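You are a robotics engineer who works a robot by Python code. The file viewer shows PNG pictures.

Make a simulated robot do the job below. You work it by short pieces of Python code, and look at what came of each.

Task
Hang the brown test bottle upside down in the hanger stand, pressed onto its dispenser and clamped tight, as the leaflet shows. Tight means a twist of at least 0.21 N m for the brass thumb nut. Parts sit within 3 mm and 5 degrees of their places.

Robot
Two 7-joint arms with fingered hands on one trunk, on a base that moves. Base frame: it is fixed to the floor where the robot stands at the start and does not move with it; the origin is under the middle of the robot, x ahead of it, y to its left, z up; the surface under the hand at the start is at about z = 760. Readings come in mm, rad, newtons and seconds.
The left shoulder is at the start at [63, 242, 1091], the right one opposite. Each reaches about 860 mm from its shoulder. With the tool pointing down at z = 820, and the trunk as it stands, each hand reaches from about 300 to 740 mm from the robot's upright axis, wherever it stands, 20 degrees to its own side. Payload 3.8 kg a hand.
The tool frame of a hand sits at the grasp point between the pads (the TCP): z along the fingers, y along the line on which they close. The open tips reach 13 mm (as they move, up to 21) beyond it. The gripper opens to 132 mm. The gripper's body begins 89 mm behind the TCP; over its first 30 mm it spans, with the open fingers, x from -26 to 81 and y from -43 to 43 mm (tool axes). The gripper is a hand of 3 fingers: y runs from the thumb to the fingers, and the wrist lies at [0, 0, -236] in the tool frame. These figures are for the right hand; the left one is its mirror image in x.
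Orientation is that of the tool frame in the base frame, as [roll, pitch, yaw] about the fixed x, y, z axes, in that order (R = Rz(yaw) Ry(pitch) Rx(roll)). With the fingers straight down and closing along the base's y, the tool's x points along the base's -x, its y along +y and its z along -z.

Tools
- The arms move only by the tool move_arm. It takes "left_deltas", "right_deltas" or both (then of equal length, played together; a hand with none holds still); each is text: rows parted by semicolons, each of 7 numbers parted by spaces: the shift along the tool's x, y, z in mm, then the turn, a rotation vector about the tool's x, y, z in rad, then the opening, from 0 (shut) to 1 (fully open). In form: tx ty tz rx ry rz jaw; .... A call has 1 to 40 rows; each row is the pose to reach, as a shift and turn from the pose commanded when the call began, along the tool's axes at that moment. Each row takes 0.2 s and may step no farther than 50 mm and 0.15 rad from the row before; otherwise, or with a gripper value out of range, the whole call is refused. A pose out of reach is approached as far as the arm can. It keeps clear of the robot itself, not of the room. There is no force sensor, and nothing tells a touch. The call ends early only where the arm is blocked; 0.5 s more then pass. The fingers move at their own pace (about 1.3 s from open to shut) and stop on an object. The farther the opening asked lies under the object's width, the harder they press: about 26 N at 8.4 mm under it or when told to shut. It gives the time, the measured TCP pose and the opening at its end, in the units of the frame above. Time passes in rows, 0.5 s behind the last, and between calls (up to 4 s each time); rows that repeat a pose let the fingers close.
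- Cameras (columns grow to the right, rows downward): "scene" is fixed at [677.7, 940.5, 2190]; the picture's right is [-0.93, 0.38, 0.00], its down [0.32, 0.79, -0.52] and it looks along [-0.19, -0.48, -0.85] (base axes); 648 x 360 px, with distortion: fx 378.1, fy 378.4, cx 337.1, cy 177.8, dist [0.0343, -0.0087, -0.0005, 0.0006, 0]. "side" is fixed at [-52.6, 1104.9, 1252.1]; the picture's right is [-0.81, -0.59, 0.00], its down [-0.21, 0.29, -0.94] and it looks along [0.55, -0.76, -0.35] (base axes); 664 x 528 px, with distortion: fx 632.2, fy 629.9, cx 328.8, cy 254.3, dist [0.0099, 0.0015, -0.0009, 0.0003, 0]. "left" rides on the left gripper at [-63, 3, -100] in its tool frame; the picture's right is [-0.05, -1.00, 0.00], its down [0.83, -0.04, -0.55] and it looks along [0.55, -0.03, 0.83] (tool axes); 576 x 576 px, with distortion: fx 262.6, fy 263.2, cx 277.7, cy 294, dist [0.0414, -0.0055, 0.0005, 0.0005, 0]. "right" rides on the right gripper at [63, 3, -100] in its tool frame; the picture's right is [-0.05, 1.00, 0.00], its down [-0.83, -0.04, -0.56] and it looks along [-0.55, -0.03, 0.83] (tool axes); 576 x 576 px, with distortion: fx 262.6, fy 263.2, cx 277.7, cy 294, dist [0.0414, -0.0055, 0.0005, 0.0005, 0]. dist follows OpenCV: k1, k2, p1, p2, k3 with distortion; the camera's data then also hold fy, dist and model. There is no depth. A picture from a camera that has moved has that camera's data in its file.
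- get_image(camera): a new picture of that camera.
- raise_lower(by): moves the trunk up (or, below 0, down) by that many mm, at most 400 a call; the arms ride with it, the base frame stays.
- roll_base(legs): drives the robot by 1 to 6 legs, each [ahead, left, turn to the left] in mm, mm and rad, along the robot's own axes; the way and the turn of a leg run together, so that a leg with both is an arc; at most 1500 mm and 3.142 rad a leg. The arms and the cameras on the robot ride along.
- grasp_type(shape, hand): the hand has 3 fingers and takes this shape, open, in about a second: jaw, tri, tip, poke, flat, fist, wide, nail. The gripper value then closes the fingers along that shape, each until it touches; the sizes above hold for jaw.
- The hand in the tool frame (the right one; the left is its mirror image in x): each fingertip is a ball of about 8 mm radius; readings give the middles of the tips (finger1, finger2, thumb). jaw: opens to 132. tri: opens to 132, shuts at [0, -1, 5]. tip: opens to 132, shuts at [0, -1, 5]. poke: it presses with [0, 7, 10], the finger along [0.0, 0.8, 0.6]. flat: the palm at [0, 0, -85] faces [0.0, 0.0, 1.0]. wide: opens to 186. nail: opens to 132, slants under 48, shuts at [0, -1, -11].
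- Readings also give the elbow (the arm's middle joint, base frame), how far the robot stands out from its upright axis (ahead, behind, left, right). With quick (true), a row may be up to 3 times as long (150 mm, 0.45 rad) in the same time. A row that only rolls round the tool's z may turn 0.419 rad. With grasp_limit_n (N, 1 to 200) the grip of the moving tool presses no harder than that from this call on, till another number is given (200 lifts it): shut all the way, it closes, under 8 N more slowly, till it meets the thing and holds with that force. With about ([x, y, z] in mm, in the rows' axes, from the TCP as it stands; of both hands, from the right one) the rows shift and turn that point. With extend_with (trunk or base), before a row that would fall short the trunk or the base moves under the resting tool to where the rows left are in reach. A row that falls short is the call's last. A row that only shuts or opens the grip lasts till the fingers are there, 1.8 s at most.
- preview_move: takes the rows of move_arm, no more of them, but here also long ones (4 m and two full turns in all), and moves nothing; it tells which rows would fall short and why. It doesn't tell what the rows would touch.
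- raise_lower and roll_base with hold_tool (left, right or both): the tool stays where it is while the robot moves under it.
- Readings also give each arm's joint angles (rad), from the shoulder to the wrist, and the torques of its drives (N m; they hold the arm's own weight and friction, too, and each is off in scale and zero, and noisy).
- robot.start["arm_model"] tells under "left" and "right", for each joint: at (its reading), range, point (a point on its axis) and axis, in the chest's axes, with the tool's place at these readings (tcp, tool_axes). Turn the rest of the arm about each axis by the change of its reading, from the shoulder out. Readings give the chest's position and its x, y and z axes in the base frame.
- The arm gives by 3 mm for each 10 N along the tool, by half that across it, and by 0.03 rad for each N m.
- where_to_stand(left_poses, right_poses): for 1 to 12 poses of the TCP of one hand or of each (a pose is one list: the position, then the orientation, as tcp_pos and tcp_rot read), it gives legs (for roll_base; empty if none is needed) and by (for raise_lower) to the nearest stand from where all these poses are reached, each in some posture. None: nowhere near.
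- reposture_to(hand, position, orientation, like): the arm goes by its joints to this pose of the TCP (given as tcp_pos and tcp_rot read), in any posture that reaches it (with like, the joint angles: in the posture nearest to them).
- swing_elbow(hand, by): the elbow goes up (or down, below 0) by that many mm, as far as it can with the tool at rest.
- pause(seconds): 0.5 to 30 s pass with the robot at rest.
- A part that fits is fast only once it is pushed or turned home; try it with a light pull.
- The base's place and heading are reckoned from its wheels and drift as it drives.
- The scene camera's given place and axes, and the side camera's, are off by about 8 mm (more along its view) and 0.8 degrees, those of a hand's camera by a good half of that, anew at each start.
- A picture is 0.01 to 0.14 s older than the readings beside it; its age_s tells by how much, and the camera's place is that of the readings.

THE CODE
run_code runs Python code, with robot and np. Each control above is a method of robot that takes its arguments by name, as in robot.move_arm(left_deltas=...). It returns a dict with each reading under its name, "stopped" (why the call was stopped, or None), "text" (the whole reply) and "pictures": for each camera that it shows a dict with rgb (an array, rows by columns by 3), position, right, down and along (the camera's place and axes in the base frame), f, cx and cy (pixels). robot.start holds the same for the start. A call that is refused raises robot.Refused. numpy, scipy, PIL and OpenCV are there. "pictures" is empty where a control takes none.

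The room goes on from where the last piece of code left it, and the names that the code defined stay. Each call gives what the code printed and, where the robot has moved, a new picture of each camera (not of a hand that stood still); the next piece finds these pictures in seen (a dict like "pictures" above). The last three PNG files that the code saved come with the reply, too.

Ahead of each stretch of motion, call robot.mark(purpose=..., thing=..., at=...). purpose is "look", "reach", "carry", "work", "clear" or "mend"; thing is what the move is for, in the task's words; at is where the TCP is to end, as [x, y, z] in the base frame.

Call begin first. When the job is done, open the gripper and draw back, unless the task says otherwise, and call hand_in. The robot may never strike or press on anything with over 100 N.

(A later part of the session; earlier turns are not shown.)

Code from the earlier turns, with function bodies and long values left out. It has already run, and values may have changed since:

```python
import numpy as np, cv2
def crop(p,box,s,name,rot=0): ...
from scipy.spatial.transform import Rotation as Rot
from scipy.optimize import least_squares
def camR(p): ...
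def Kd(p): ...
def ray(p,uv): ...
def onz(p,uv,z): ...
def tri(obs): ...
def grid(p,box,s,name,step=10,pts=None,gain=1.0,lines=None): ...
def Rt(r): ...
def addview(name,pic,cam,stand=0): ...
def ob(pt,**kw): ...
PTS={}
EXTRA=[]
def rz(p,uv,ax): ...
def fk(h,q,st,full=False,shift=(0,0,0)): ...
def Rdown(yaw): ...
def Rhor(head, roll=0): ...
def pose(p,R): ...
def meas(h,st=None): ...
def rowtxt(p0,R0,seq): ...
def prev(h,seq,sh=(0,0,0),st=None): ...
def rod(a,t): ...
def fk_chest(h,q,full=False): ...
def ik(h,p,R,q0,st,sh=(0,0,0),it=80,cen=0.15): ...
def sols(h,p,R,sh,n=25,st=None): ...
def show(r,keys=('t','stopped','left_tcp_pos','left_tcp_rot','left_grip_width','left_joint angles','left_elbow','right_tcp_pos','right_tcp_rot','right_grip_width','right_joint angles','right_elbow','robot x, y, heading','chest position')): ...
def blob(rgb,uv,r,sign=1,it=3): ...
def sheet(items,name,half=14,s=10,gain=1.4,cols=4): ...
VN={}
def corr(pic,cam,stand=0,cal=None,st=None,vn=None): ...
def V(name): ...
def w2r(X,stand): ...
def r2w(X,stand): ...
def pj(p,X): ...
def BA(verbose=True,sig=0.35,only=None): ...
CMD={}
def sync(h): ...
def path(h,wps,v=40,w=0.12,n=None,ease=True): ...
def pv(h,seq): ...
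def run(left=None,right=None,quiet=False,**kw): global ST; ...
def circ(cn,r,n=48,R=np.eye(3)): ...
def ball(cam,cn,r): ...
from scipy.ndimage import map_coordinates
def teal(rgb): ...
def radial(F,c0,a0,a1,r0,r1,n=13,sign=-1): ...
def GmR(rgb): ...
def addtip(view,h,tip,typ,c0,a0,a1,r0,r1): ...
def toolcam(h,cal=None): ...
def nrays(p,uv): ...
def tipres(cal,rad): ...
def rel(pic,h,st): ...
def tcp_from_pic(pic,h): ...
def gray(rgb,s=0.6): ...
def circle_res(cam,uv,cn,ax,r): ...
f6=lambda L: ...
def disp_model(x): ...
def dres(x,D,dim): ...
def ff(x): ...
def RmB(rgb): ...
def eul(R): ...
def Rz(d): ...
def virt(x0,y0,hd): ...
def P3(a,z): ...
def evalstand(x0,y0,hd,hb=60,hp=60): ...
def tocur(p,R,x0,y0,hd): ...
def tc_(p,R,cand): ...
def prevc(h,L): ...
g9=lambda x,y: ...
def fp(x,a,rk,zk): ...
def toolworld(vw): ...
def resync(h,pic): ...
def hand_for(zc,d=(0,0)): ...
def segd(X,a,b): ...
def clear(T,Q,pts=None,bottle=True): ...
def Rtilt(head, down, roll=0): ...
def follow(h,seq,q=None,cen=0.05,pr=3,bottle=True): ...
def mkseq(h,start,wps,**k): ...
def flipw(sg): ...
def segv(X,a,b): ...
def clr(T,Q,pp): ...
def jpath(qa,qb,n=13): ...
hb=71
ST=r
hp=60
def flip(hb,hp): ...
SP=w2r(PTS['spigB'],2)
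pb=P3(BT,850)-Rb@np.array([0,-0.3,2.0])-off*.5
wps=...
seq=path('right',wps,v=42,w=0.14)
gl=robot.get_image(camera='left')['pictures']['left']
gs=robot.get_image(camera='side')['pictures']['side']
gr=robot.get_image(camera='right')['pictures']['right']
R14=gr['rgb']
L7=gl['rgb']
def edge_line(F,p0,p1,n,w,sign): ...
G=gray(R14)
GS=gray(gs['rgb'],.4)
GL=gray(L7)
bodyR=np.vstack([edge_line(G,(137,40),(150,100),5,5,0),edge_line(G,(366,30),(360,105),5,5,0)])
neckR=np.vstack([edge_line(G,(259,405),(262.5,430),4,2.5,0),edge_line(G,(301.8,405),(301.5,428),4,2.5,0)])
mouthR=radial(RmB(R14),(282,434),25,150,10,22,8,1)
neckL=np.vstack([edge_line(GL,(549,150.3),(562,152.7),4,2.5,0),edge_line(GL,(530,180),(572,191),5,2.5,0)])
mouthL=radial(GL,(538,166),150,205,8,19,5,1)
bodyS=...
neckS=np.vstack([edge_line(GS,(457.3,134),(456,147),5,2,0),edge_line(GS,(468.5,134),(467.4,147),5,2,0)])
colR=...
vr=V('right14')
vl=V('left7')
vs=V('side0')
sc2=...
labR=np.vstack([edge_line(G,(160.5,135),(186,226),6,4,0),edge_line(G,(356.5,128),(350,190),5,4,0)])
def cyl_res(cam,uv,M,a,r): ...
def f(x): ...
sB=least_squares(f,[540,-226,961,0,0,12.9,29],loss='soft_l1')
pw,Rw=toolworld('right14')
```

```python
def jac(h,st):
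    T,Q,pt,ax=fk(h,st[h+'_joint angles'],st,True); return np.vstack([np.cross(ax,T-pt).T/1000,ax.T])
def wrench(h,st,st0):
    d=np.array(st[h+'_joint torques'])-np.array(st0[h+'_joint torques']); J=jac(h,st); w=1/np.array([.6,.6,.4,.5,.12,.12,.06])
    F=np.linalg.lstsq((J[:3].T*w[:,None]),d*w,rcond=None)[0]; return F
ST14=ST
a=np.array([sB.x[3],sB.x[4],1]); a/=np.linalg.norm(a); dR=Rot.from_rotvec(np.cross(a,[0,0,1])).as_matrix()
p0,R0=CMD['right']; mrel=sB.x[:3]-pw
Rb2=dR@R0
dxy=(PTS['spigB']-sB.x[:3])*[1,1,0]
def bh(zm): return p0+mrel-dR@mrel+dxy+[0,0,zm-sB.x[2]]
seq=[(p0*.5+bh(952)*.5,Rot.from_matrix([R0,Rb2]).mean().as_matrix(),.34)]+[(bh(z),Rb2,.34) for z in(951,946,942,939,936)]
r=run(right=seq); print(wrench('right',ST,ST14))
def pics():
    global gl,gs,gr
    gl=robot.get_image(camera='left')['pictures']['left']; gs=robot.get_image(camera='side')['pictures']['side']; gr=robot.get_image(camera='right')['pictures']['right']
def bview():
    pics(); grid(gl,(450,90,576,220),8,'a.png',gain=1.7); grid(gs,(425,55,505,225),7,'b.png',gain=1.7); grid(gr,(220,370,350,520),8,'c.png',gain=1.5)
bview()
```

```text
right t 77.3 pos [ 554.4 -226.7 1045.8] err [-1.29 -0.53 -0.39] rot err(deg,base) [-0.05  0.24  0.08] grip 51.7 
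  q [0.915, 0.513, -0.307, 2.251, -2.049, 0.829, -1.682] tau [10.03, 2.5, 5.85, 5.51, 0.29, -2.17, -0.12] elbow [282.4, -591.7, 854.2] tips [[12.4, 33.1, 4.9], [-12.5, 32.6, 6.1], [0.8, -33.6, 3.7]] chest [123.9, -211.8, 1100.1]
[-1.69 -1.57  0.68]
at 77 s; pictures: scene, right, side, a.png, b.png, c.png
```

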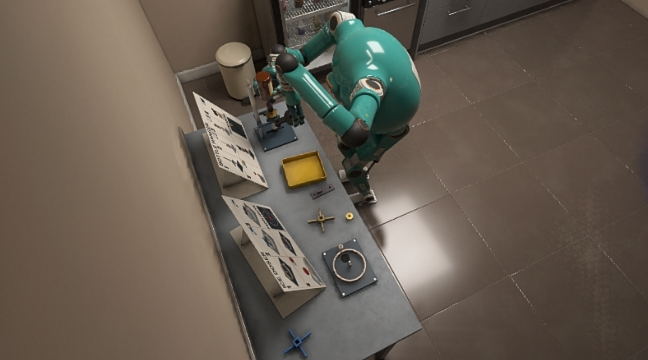

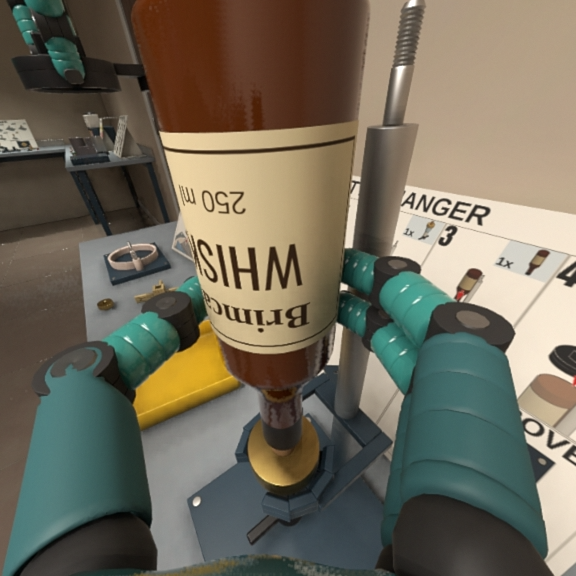

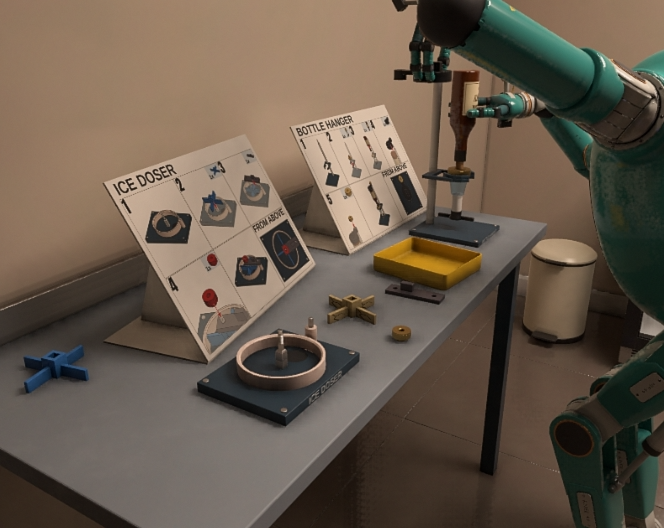

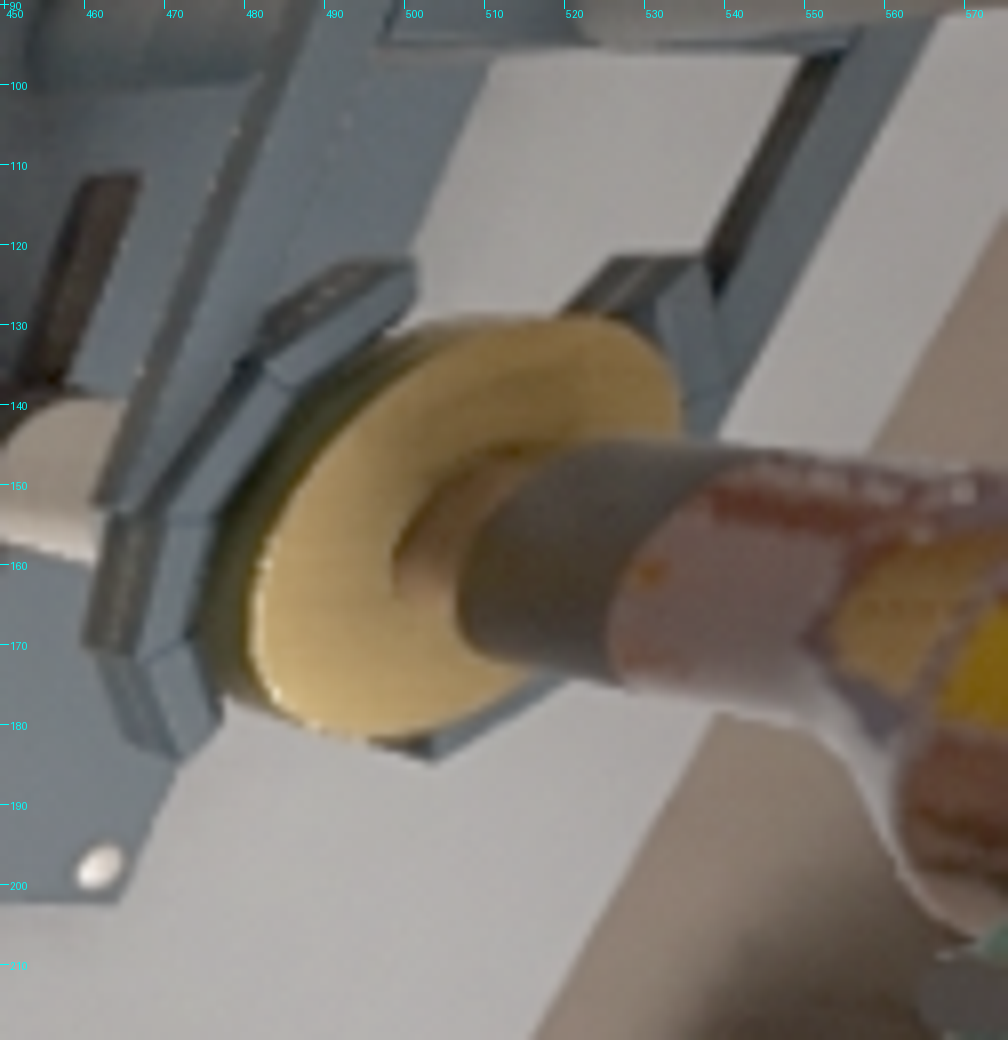

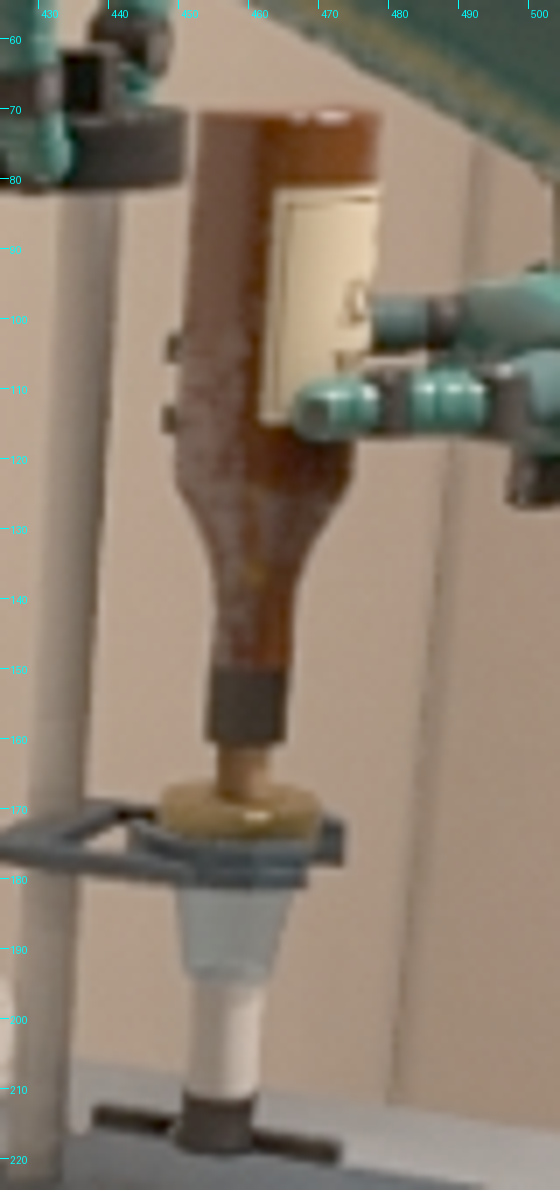

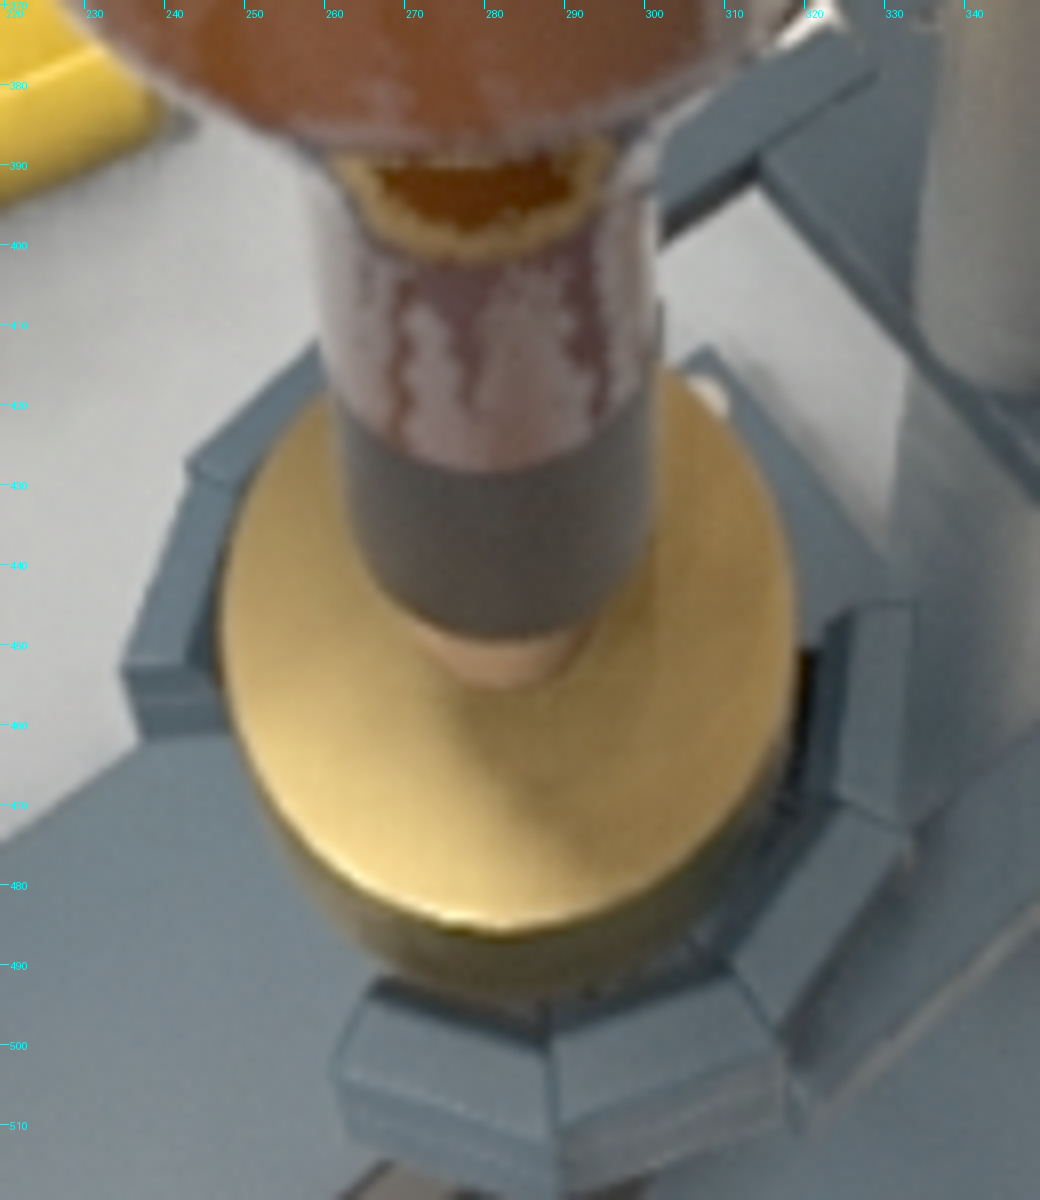

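```python
addview('right15',dict(gr),'right',2); ST15=ST
p0,R0=CMD['right']
robot.mark(purpose='work',thing='brown test bottle',at=[float(a) for a in p0+[0,0,-19]])
r=run(right=[(p0+[0,0,-d],R0,.34) for d in(3,6,9,12,15,17,19)]); print(wrench('right',ST,ST15))
bview()
```

```text
right t 79.1 pos [ 557.  -226.5 1027.4] err [ 1.31 -0.33  0.21] rot err(deg,base) [-0.05  0.24 -0.04] grip 51.7 
  q [0.874, 0.515, -0.332, 2.234, -2.039, 0.785, -1.742] tau [9.12, 1.89, 5.01, 4.74, 0.25, -1.75, -0.22] elbow [272.6, -592.2, 843.8] tips [[12.4, 33.1, 4.9], [-12.5, 32.6, 6.1], [0.8, -33.6, 3.7]] chest [123.8, -211.8, 1100.2]
[ 1.21  2.12 -1.87]
at 79 s; pictures: scene, right, side, a.png, b.png, c.png
```

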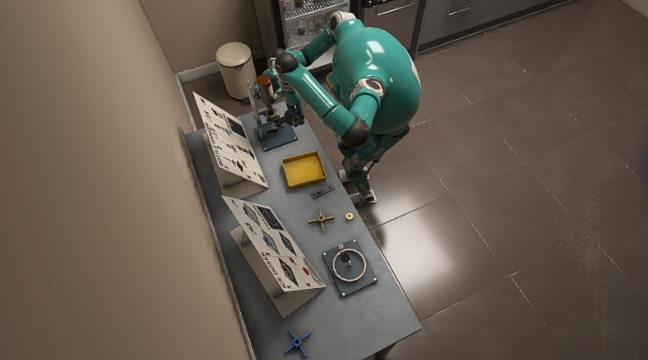

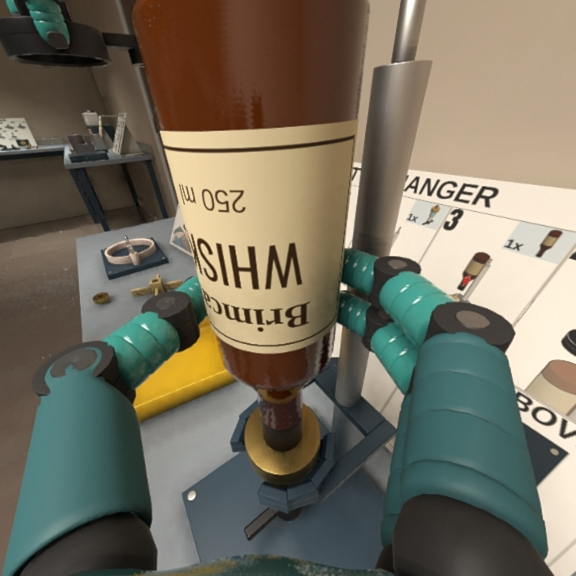

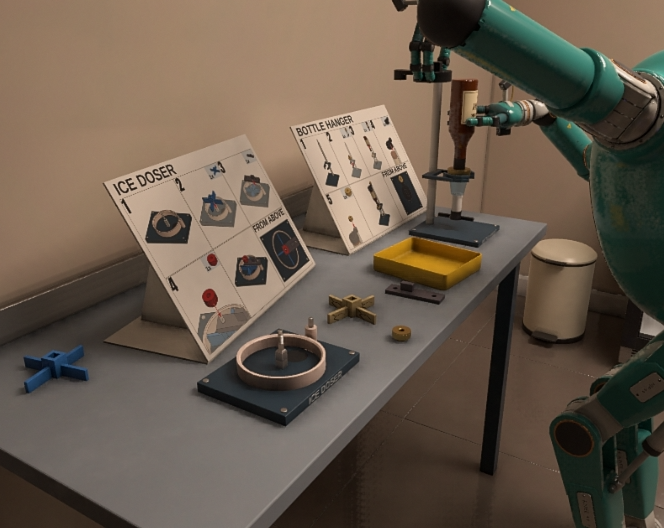

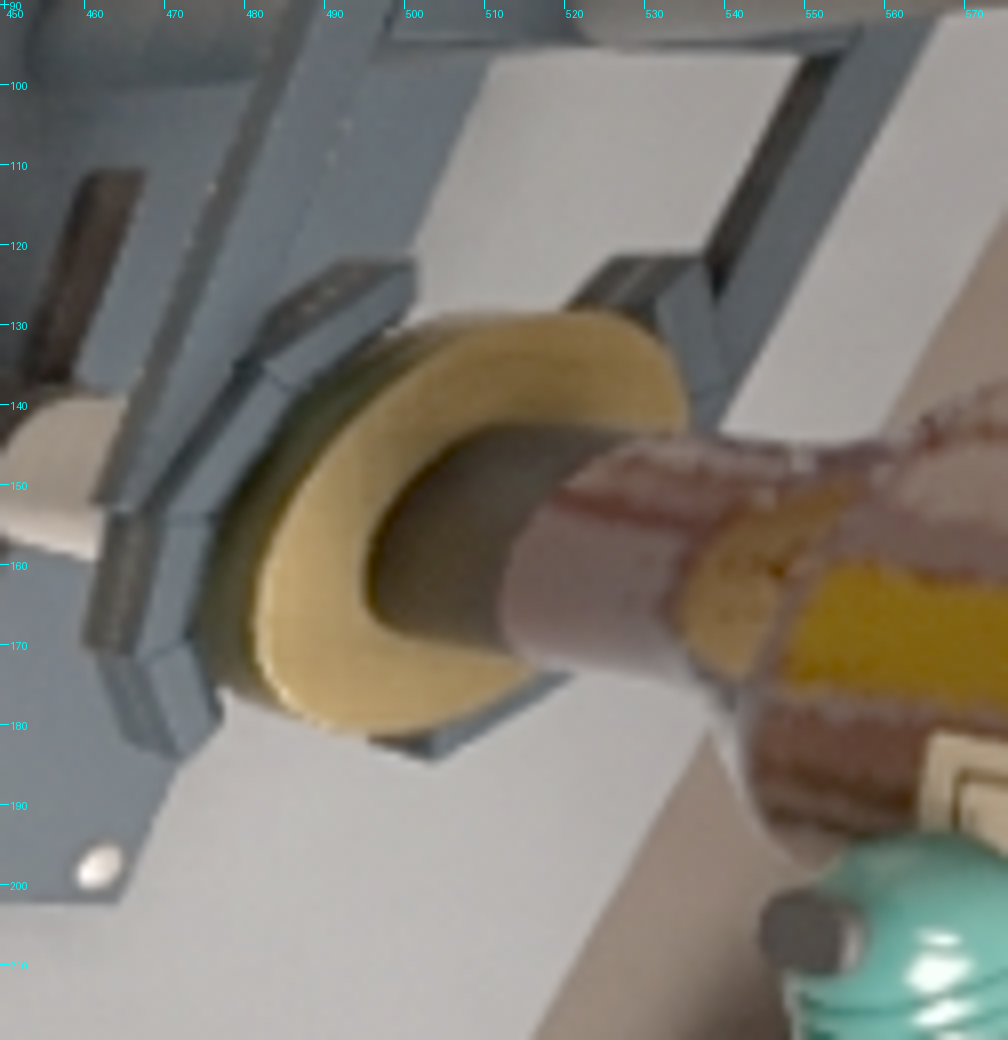

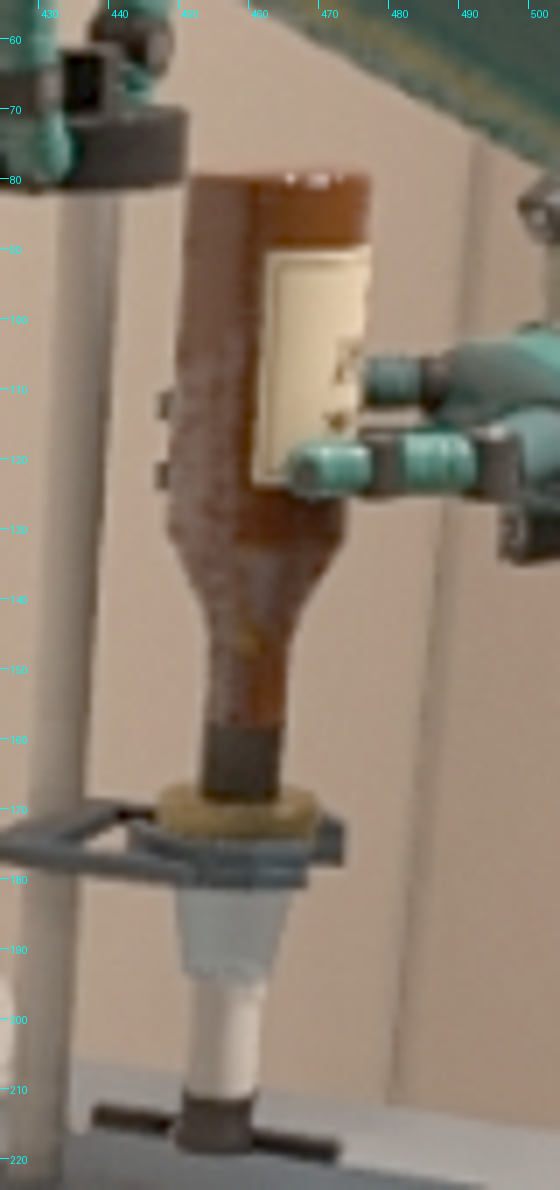

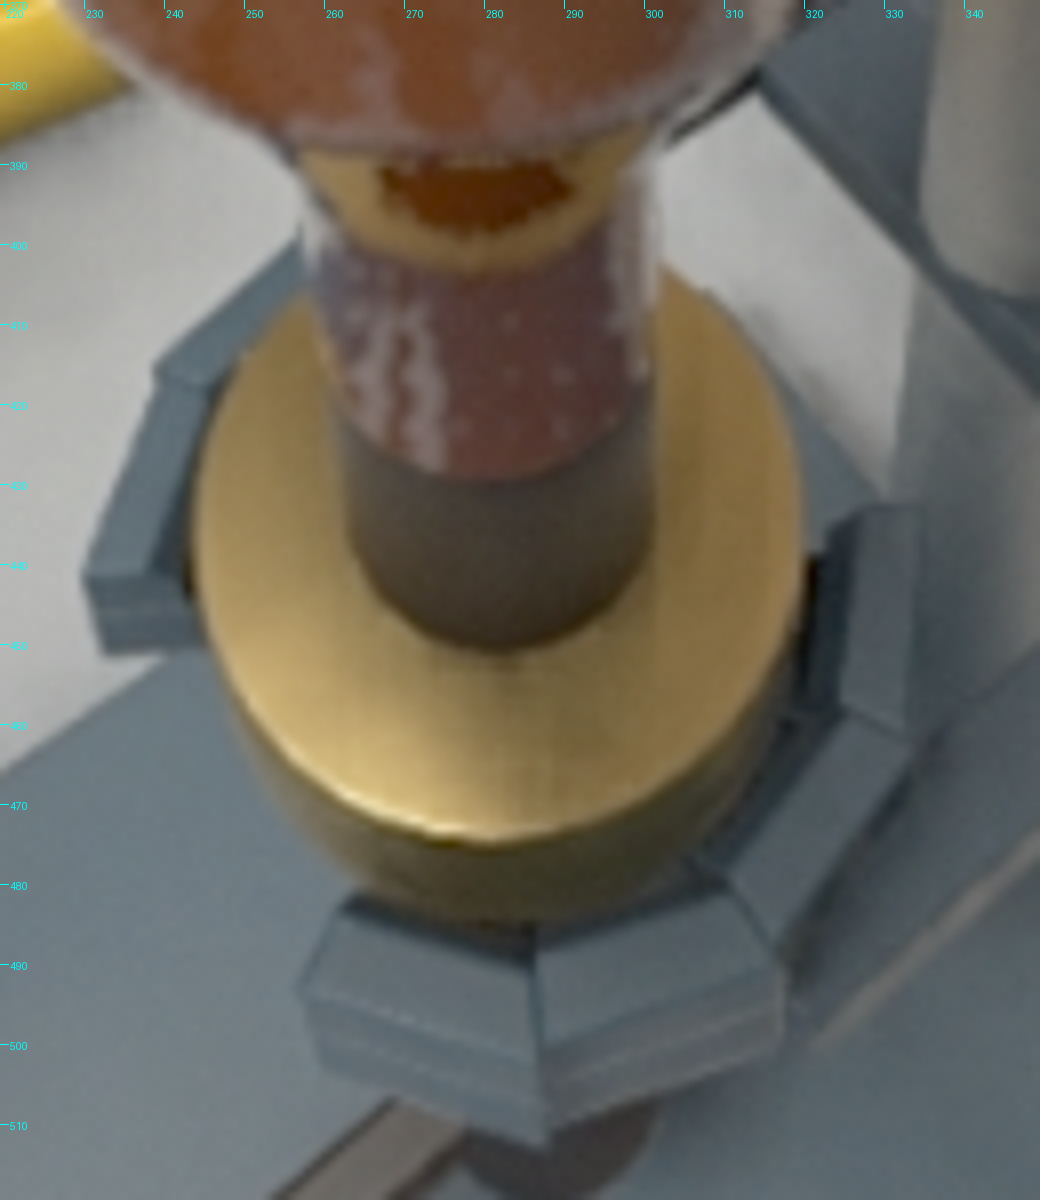

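```python
addview('right16',dict(gr),'right',2); side16=dict(gs); left16=dict(gl); ST16=ST
p16,R0=CMD['right']
r=run(right=[(p16+[0,0,-d],R0,.34) for d in(1.5,3,4)]); print(wrench('right',ST,ST15))
bview()
```

```text
right t 79.9 pos [ 555.2 -226.1 1026.4] err [-0.49  0.07  3.21] rot err(deg,base) [ 0.25 -0.03 -0.09] grip 51.7 
  q [0.869, 0.515, -0.333, 2.232, -2.033, 0.775, -1.751] tau [6.84, 3.15, 2.49, 1.96, -0.05, 0.31, -0.1] elbow [269.8, -593.8, 843.9] tips [[12.4, 33.1, 4.9], [-12.5, 32.6, 6.1], [0.8, -33.6, 3.7]] chest [123.6, -212.4, 1101.7]
[  2.66   3.95 -10.37]
at 80 s; pictures: scene, side, a.png, b.png, c.png
```

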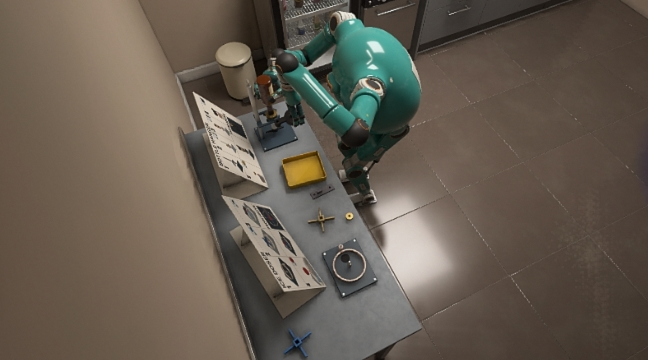

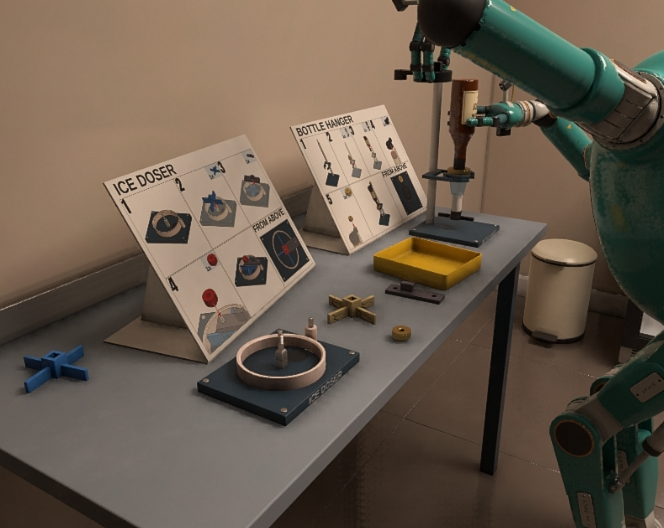

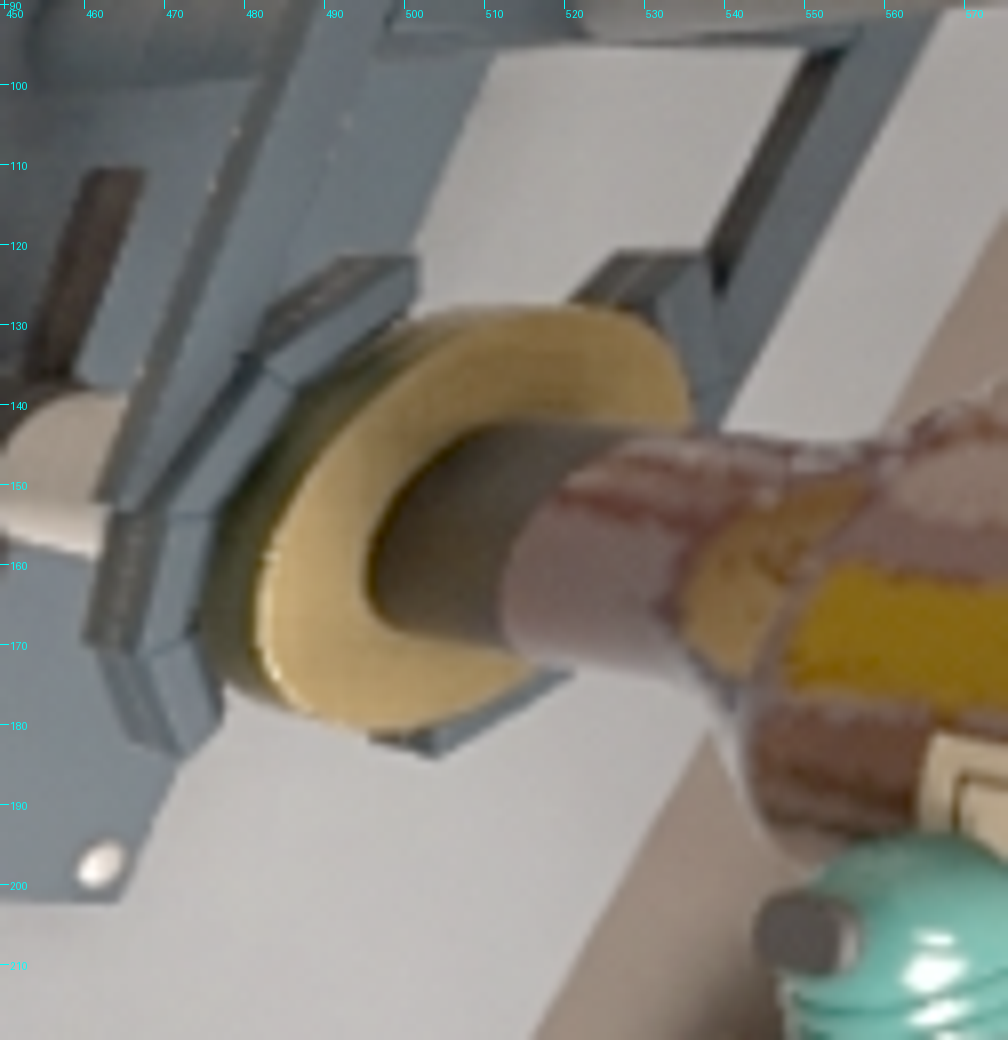

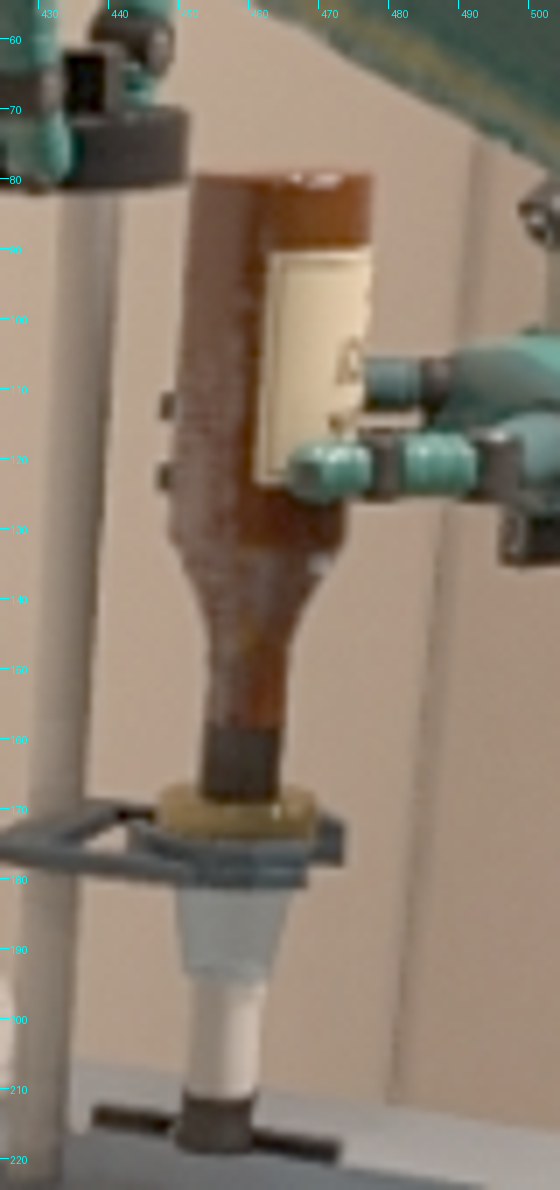

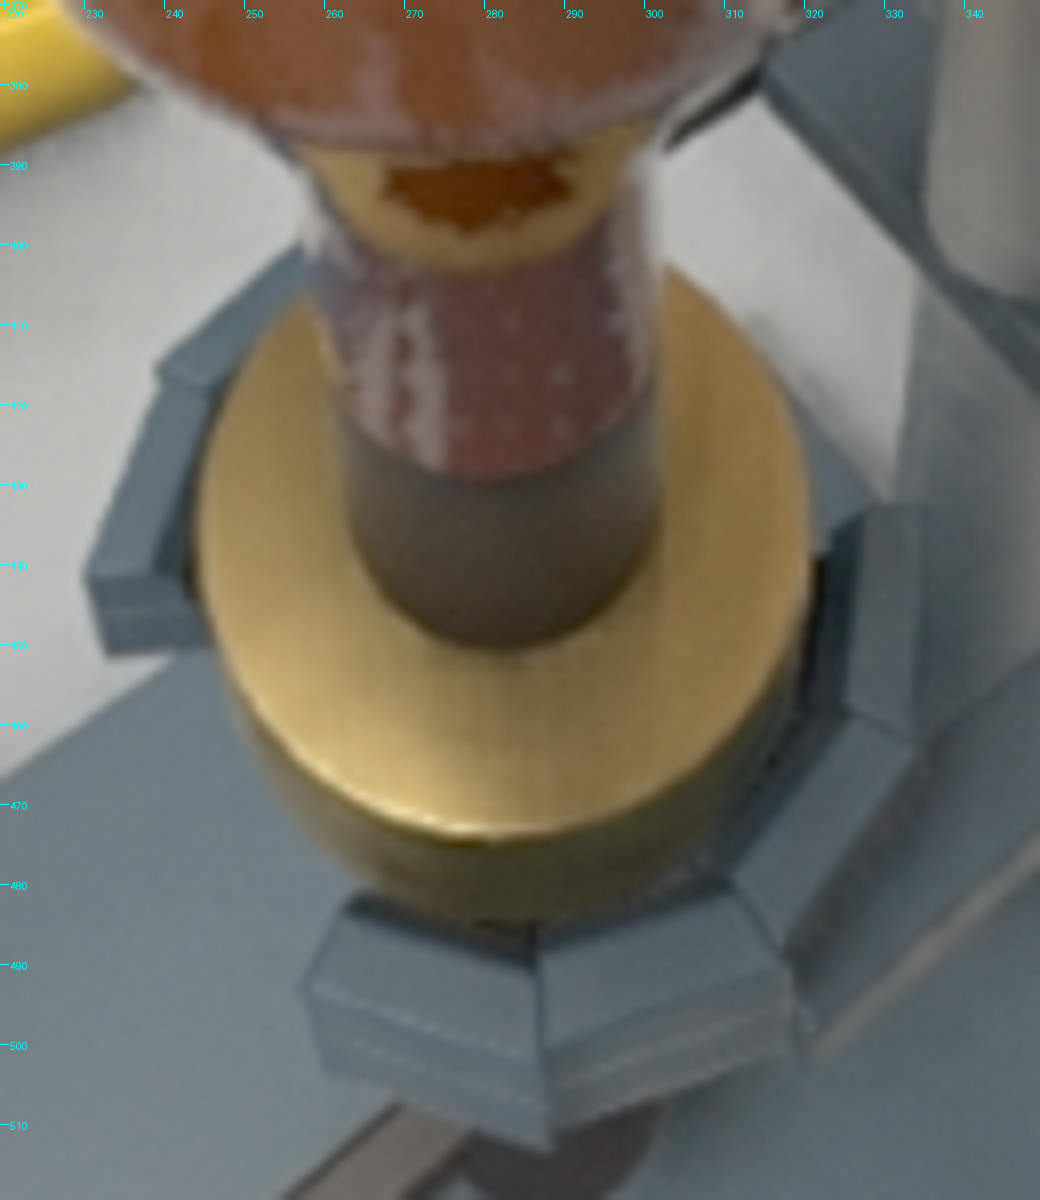

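```python
addview('right17',dict(gr),'right',2); addview('left8',dict(gl),'left',2); ST17=ST
def gapfit(gr,gl,show=True):
    R=gr['rgb'];L=gl['rgb']; G=gray(R); GL=gray(L)
    vr=corr(gr,'right',2); vl=corr(gl,'left',2)
    cR=np.vstack([radial(RmB(R),(282,436),-35,20,30,46,4),radial(RmB(R),(282,436),165,210,30,46,4),radial(G,(282,436),70,130,30,46,5)])
    mR=radial(RmB(R),(282,432),15,165,12,24,9,1)
    cL=np.vstack([radial(GL,(508,155),135,185,20,34,5),radial(RmB(L),(508,155),-75,-35,20,38,4),radial(RmB(L),(508,155),85,115,18,34,3)])
    mL=radial(RmB(L),(509,157),140,250,8,20,7,1)
    z=np.array([0,0,1.]); out=[]
    for v,c_,m_ in((vr,cR,mR),(vl,cL,mL)):
        s=least_squares(lambda x:np.r_[circle_res(v,c_,np.array([x[0],x[1],916.6]),z,x[3]),circle_res(v,m_,np.array([x[0],x[1],916.6+x[2]]),z,12.95)],[542,-227,0,25.7],loss='soft_l1',f_scale=.2); out.append(s.x)
    if show: grid(gr,(220,370,350,520),7,'c.png',gain=1.5,pts=np.vstack([cR,mR])); grid(gl,(450,90,576,220),7,'a.png',gain=1.7,pts=np.vstack([cL,mL]))
    return out
print('pressed',gapfit(gr,gl,False))
gs17=gs
r=run(right=[(p16+[0,0,d],R0,.34) for d in(-1,2,4)]); print(wrench('right',ST,ST15))
pics(); print('pulled',gapfit(gr,gl))
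sheet([('pressed',gs17['rgb'],(458,170)),('pulled',gs['rgb'],(458,170)),('pressed',gs17['rgb'],(456,214)),('pulled',gs['rgb'],(456,214))],'b.png',half=22,s=12,gain=1.7,cols=2)
```

```text
pressed [array([ 542.89, -229.36,   -0.48,   25.55]), array([ 542.26, -226.34,    0.28,   25.84])]
right t 81.5 pos [ 556.3 -225.5 1032.6] err [0.61 0.67 1.41] rot err(deg,base) [-0.05  0.23 -0.09] grip 51.7 
  q [0.888, 0.513, -0.326, 2.239, -2.046, 0.798, -1.721] tau [10.68, 1.23, 5.96, 5.89, 0.24, -2.24, -0.05] elbow [277.6, -595.0, 846.7] tips [[12.4, 33.1, 4.9], [-12.5, 32.6, 6.1], [0.8, -33.6, 3.7]] chest [124.8, -212.0, 1100.0]
[1.05 1.74 0.62]
pulled [array([ 543.92, -227.34,   -1.27,   26.32]), array([ 542.62, -229.68,   -0.22,   26.19])]
at 82 s; pictures: scene, right, side, c.png, a.png, b.png
```

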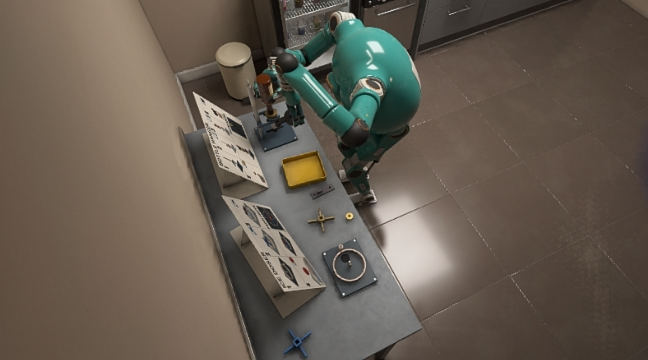

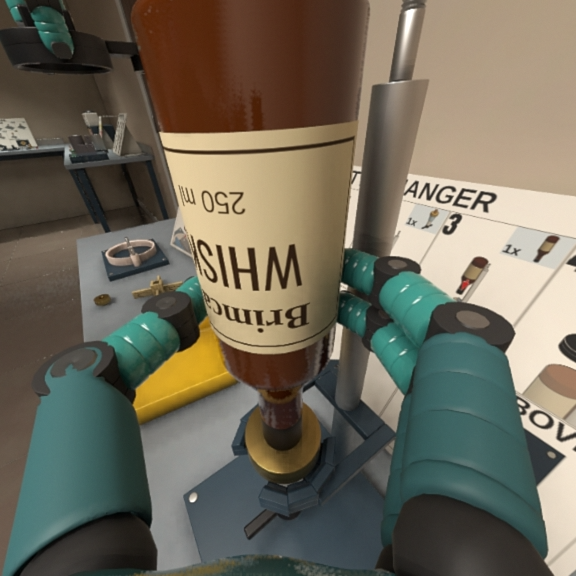

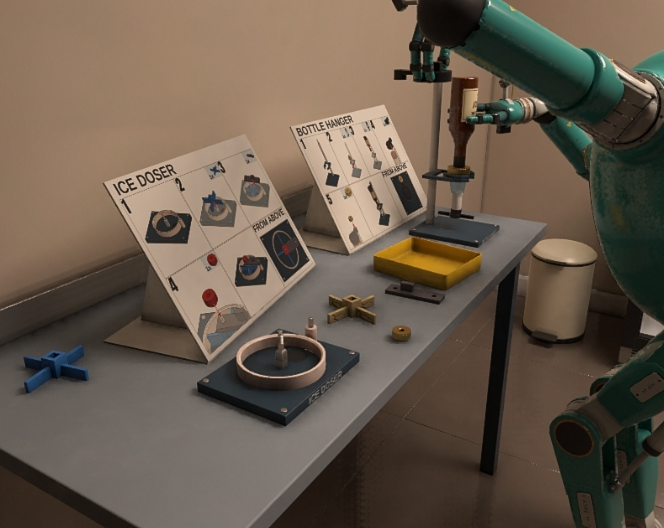

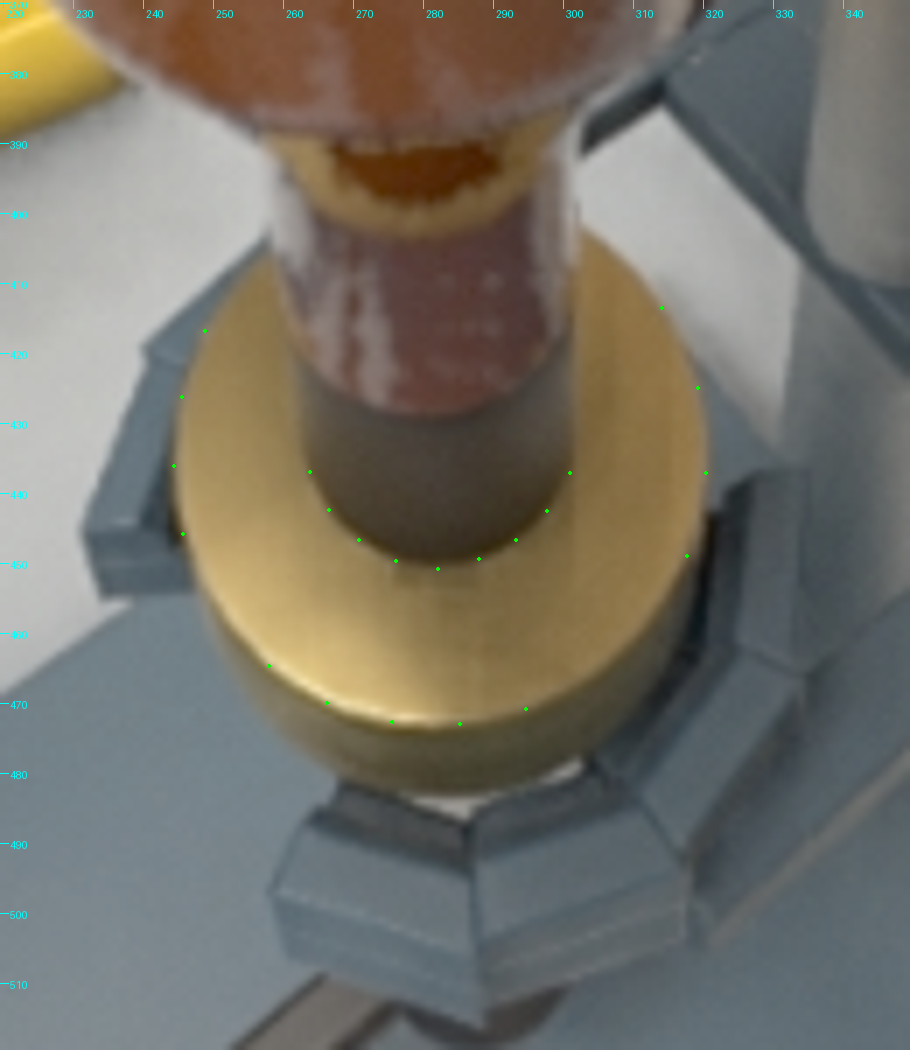

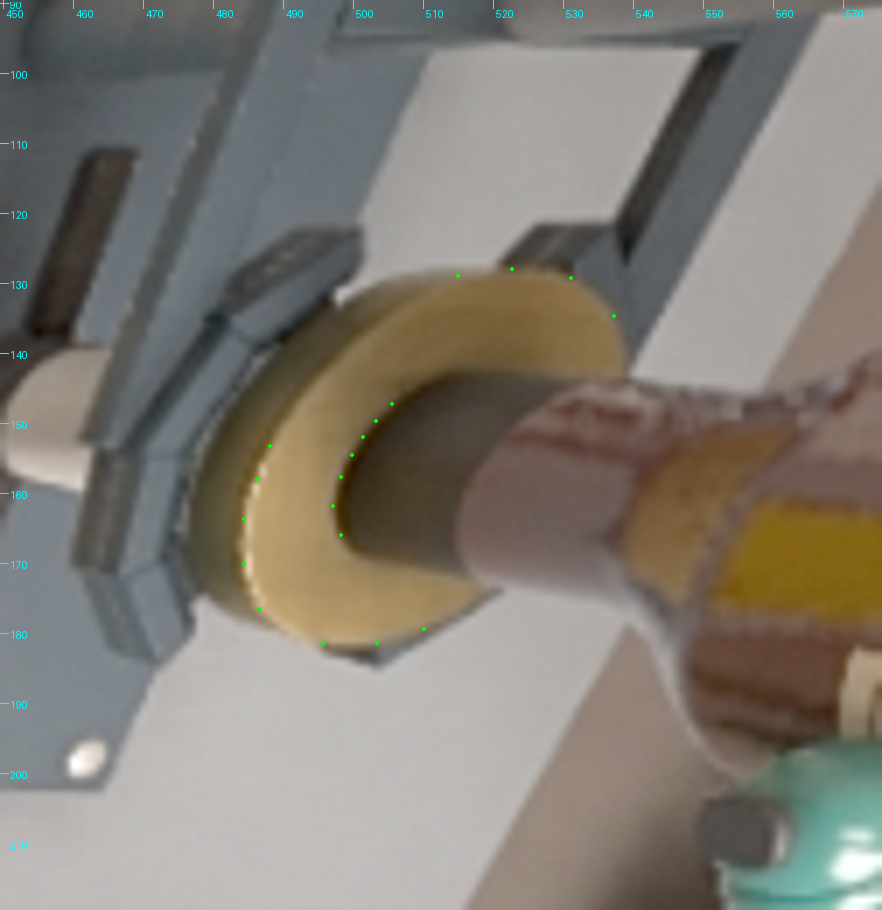

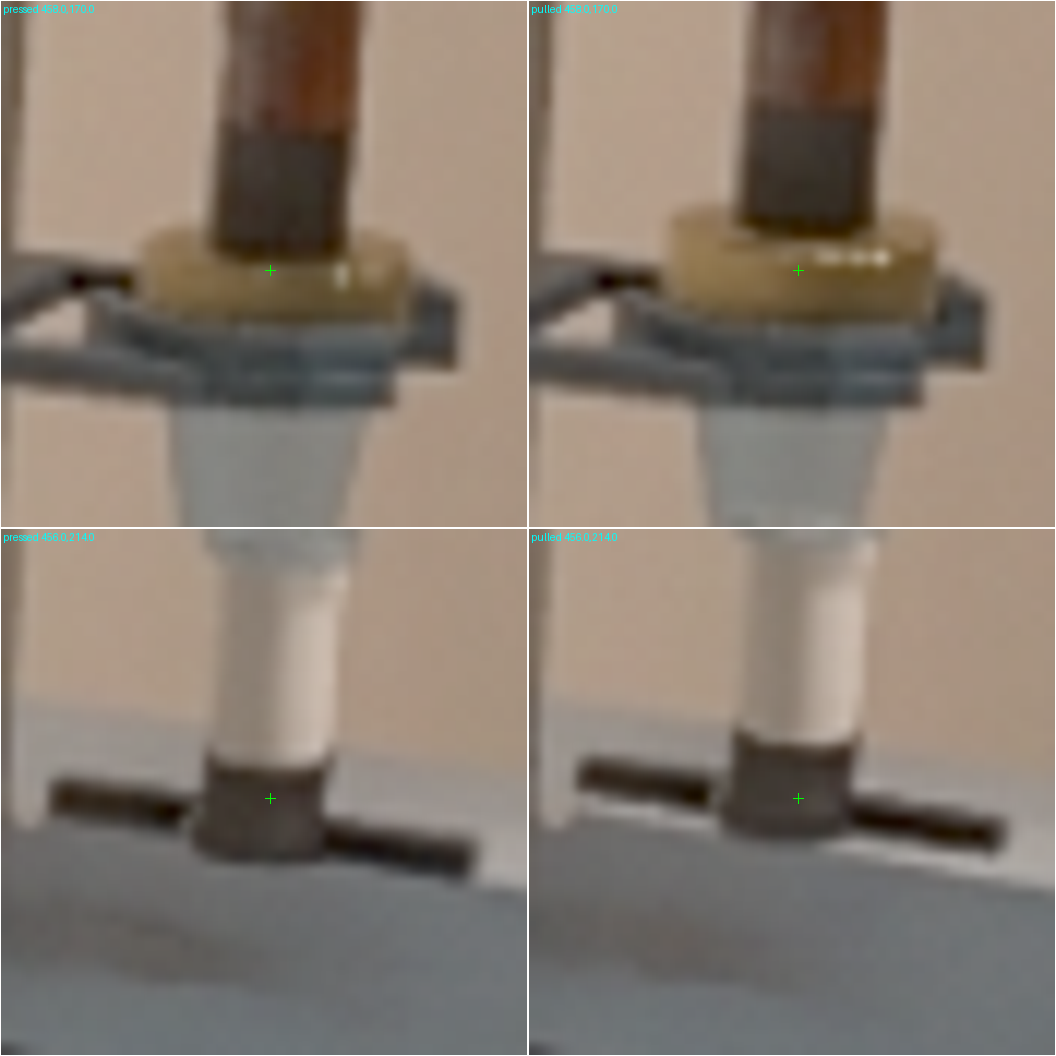

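```python
r=run(right=[(p16+[0,0,d],R0,.34) for d in(1.5,-0.5,-0.5)]+[(p16+[0,0,-.5],R0,g_) for g_ in(.39,.43,.5)])
park=P3(SP,1082)-Rhor(76)[:,2]*125
seq=path('right',[(p16-R0[:,2]*45+[0,0,3],R0,.62),(park,Rhor(76,-180),.9)],v=32,w=.1)
print(pv('right',seq))
robot.mark(purpose='clear',thing='brown test bottle',at=[float(a) for a in park])
r=run(right=seq); pics()
grid(gs,(425,55,505,225),7,'b.png',gain=1.7)
```

```text
right t 83.2 pos [ 556.1 -225.6 1027.8] err [0.41 0.57 1.11] rot err(deg,base) [0.05 0.09 0.02] grip 65.3 
  q [0.876, 0.515, -0.332, 2.234, -2.039, 0.784, -1.74] tau [8.95, 2.52, 4.19, 3.92, 0.2, -0.92, -0.08] elbow [272.8, -594.5, 844.9] tips [[13.1, 40.3, 5.3], [-12.3, 40.5, 4.9], [0.8, -42.9, 4.5]] chest [124.5, -212.0, 1100.1]
every row is in reach
right t 85.6 pos [ 522.2 -348.2 1082.9] err [ 0.22 -0.87  0.9 ] rot err(deg,base) [-0.11 -0.31  0.05] grip 118.7 
  q [0.859, 0.757, 0.03, 2.072, -1.136, 1.045, -2.232] tau [8.57, 5.62, 4.51, 2.26, 0.54, -0.73, -0.16] elbow [253.5, -669.6, 888.8] tips [[11.7, 67.5, 5.5], [-12.1, 67.0, 5.1], [0.0, -68.4, 3.6]] chest [124.5, -212.0, 1099.9]
at 86 s; pictures: scene, right, side, b.png
```

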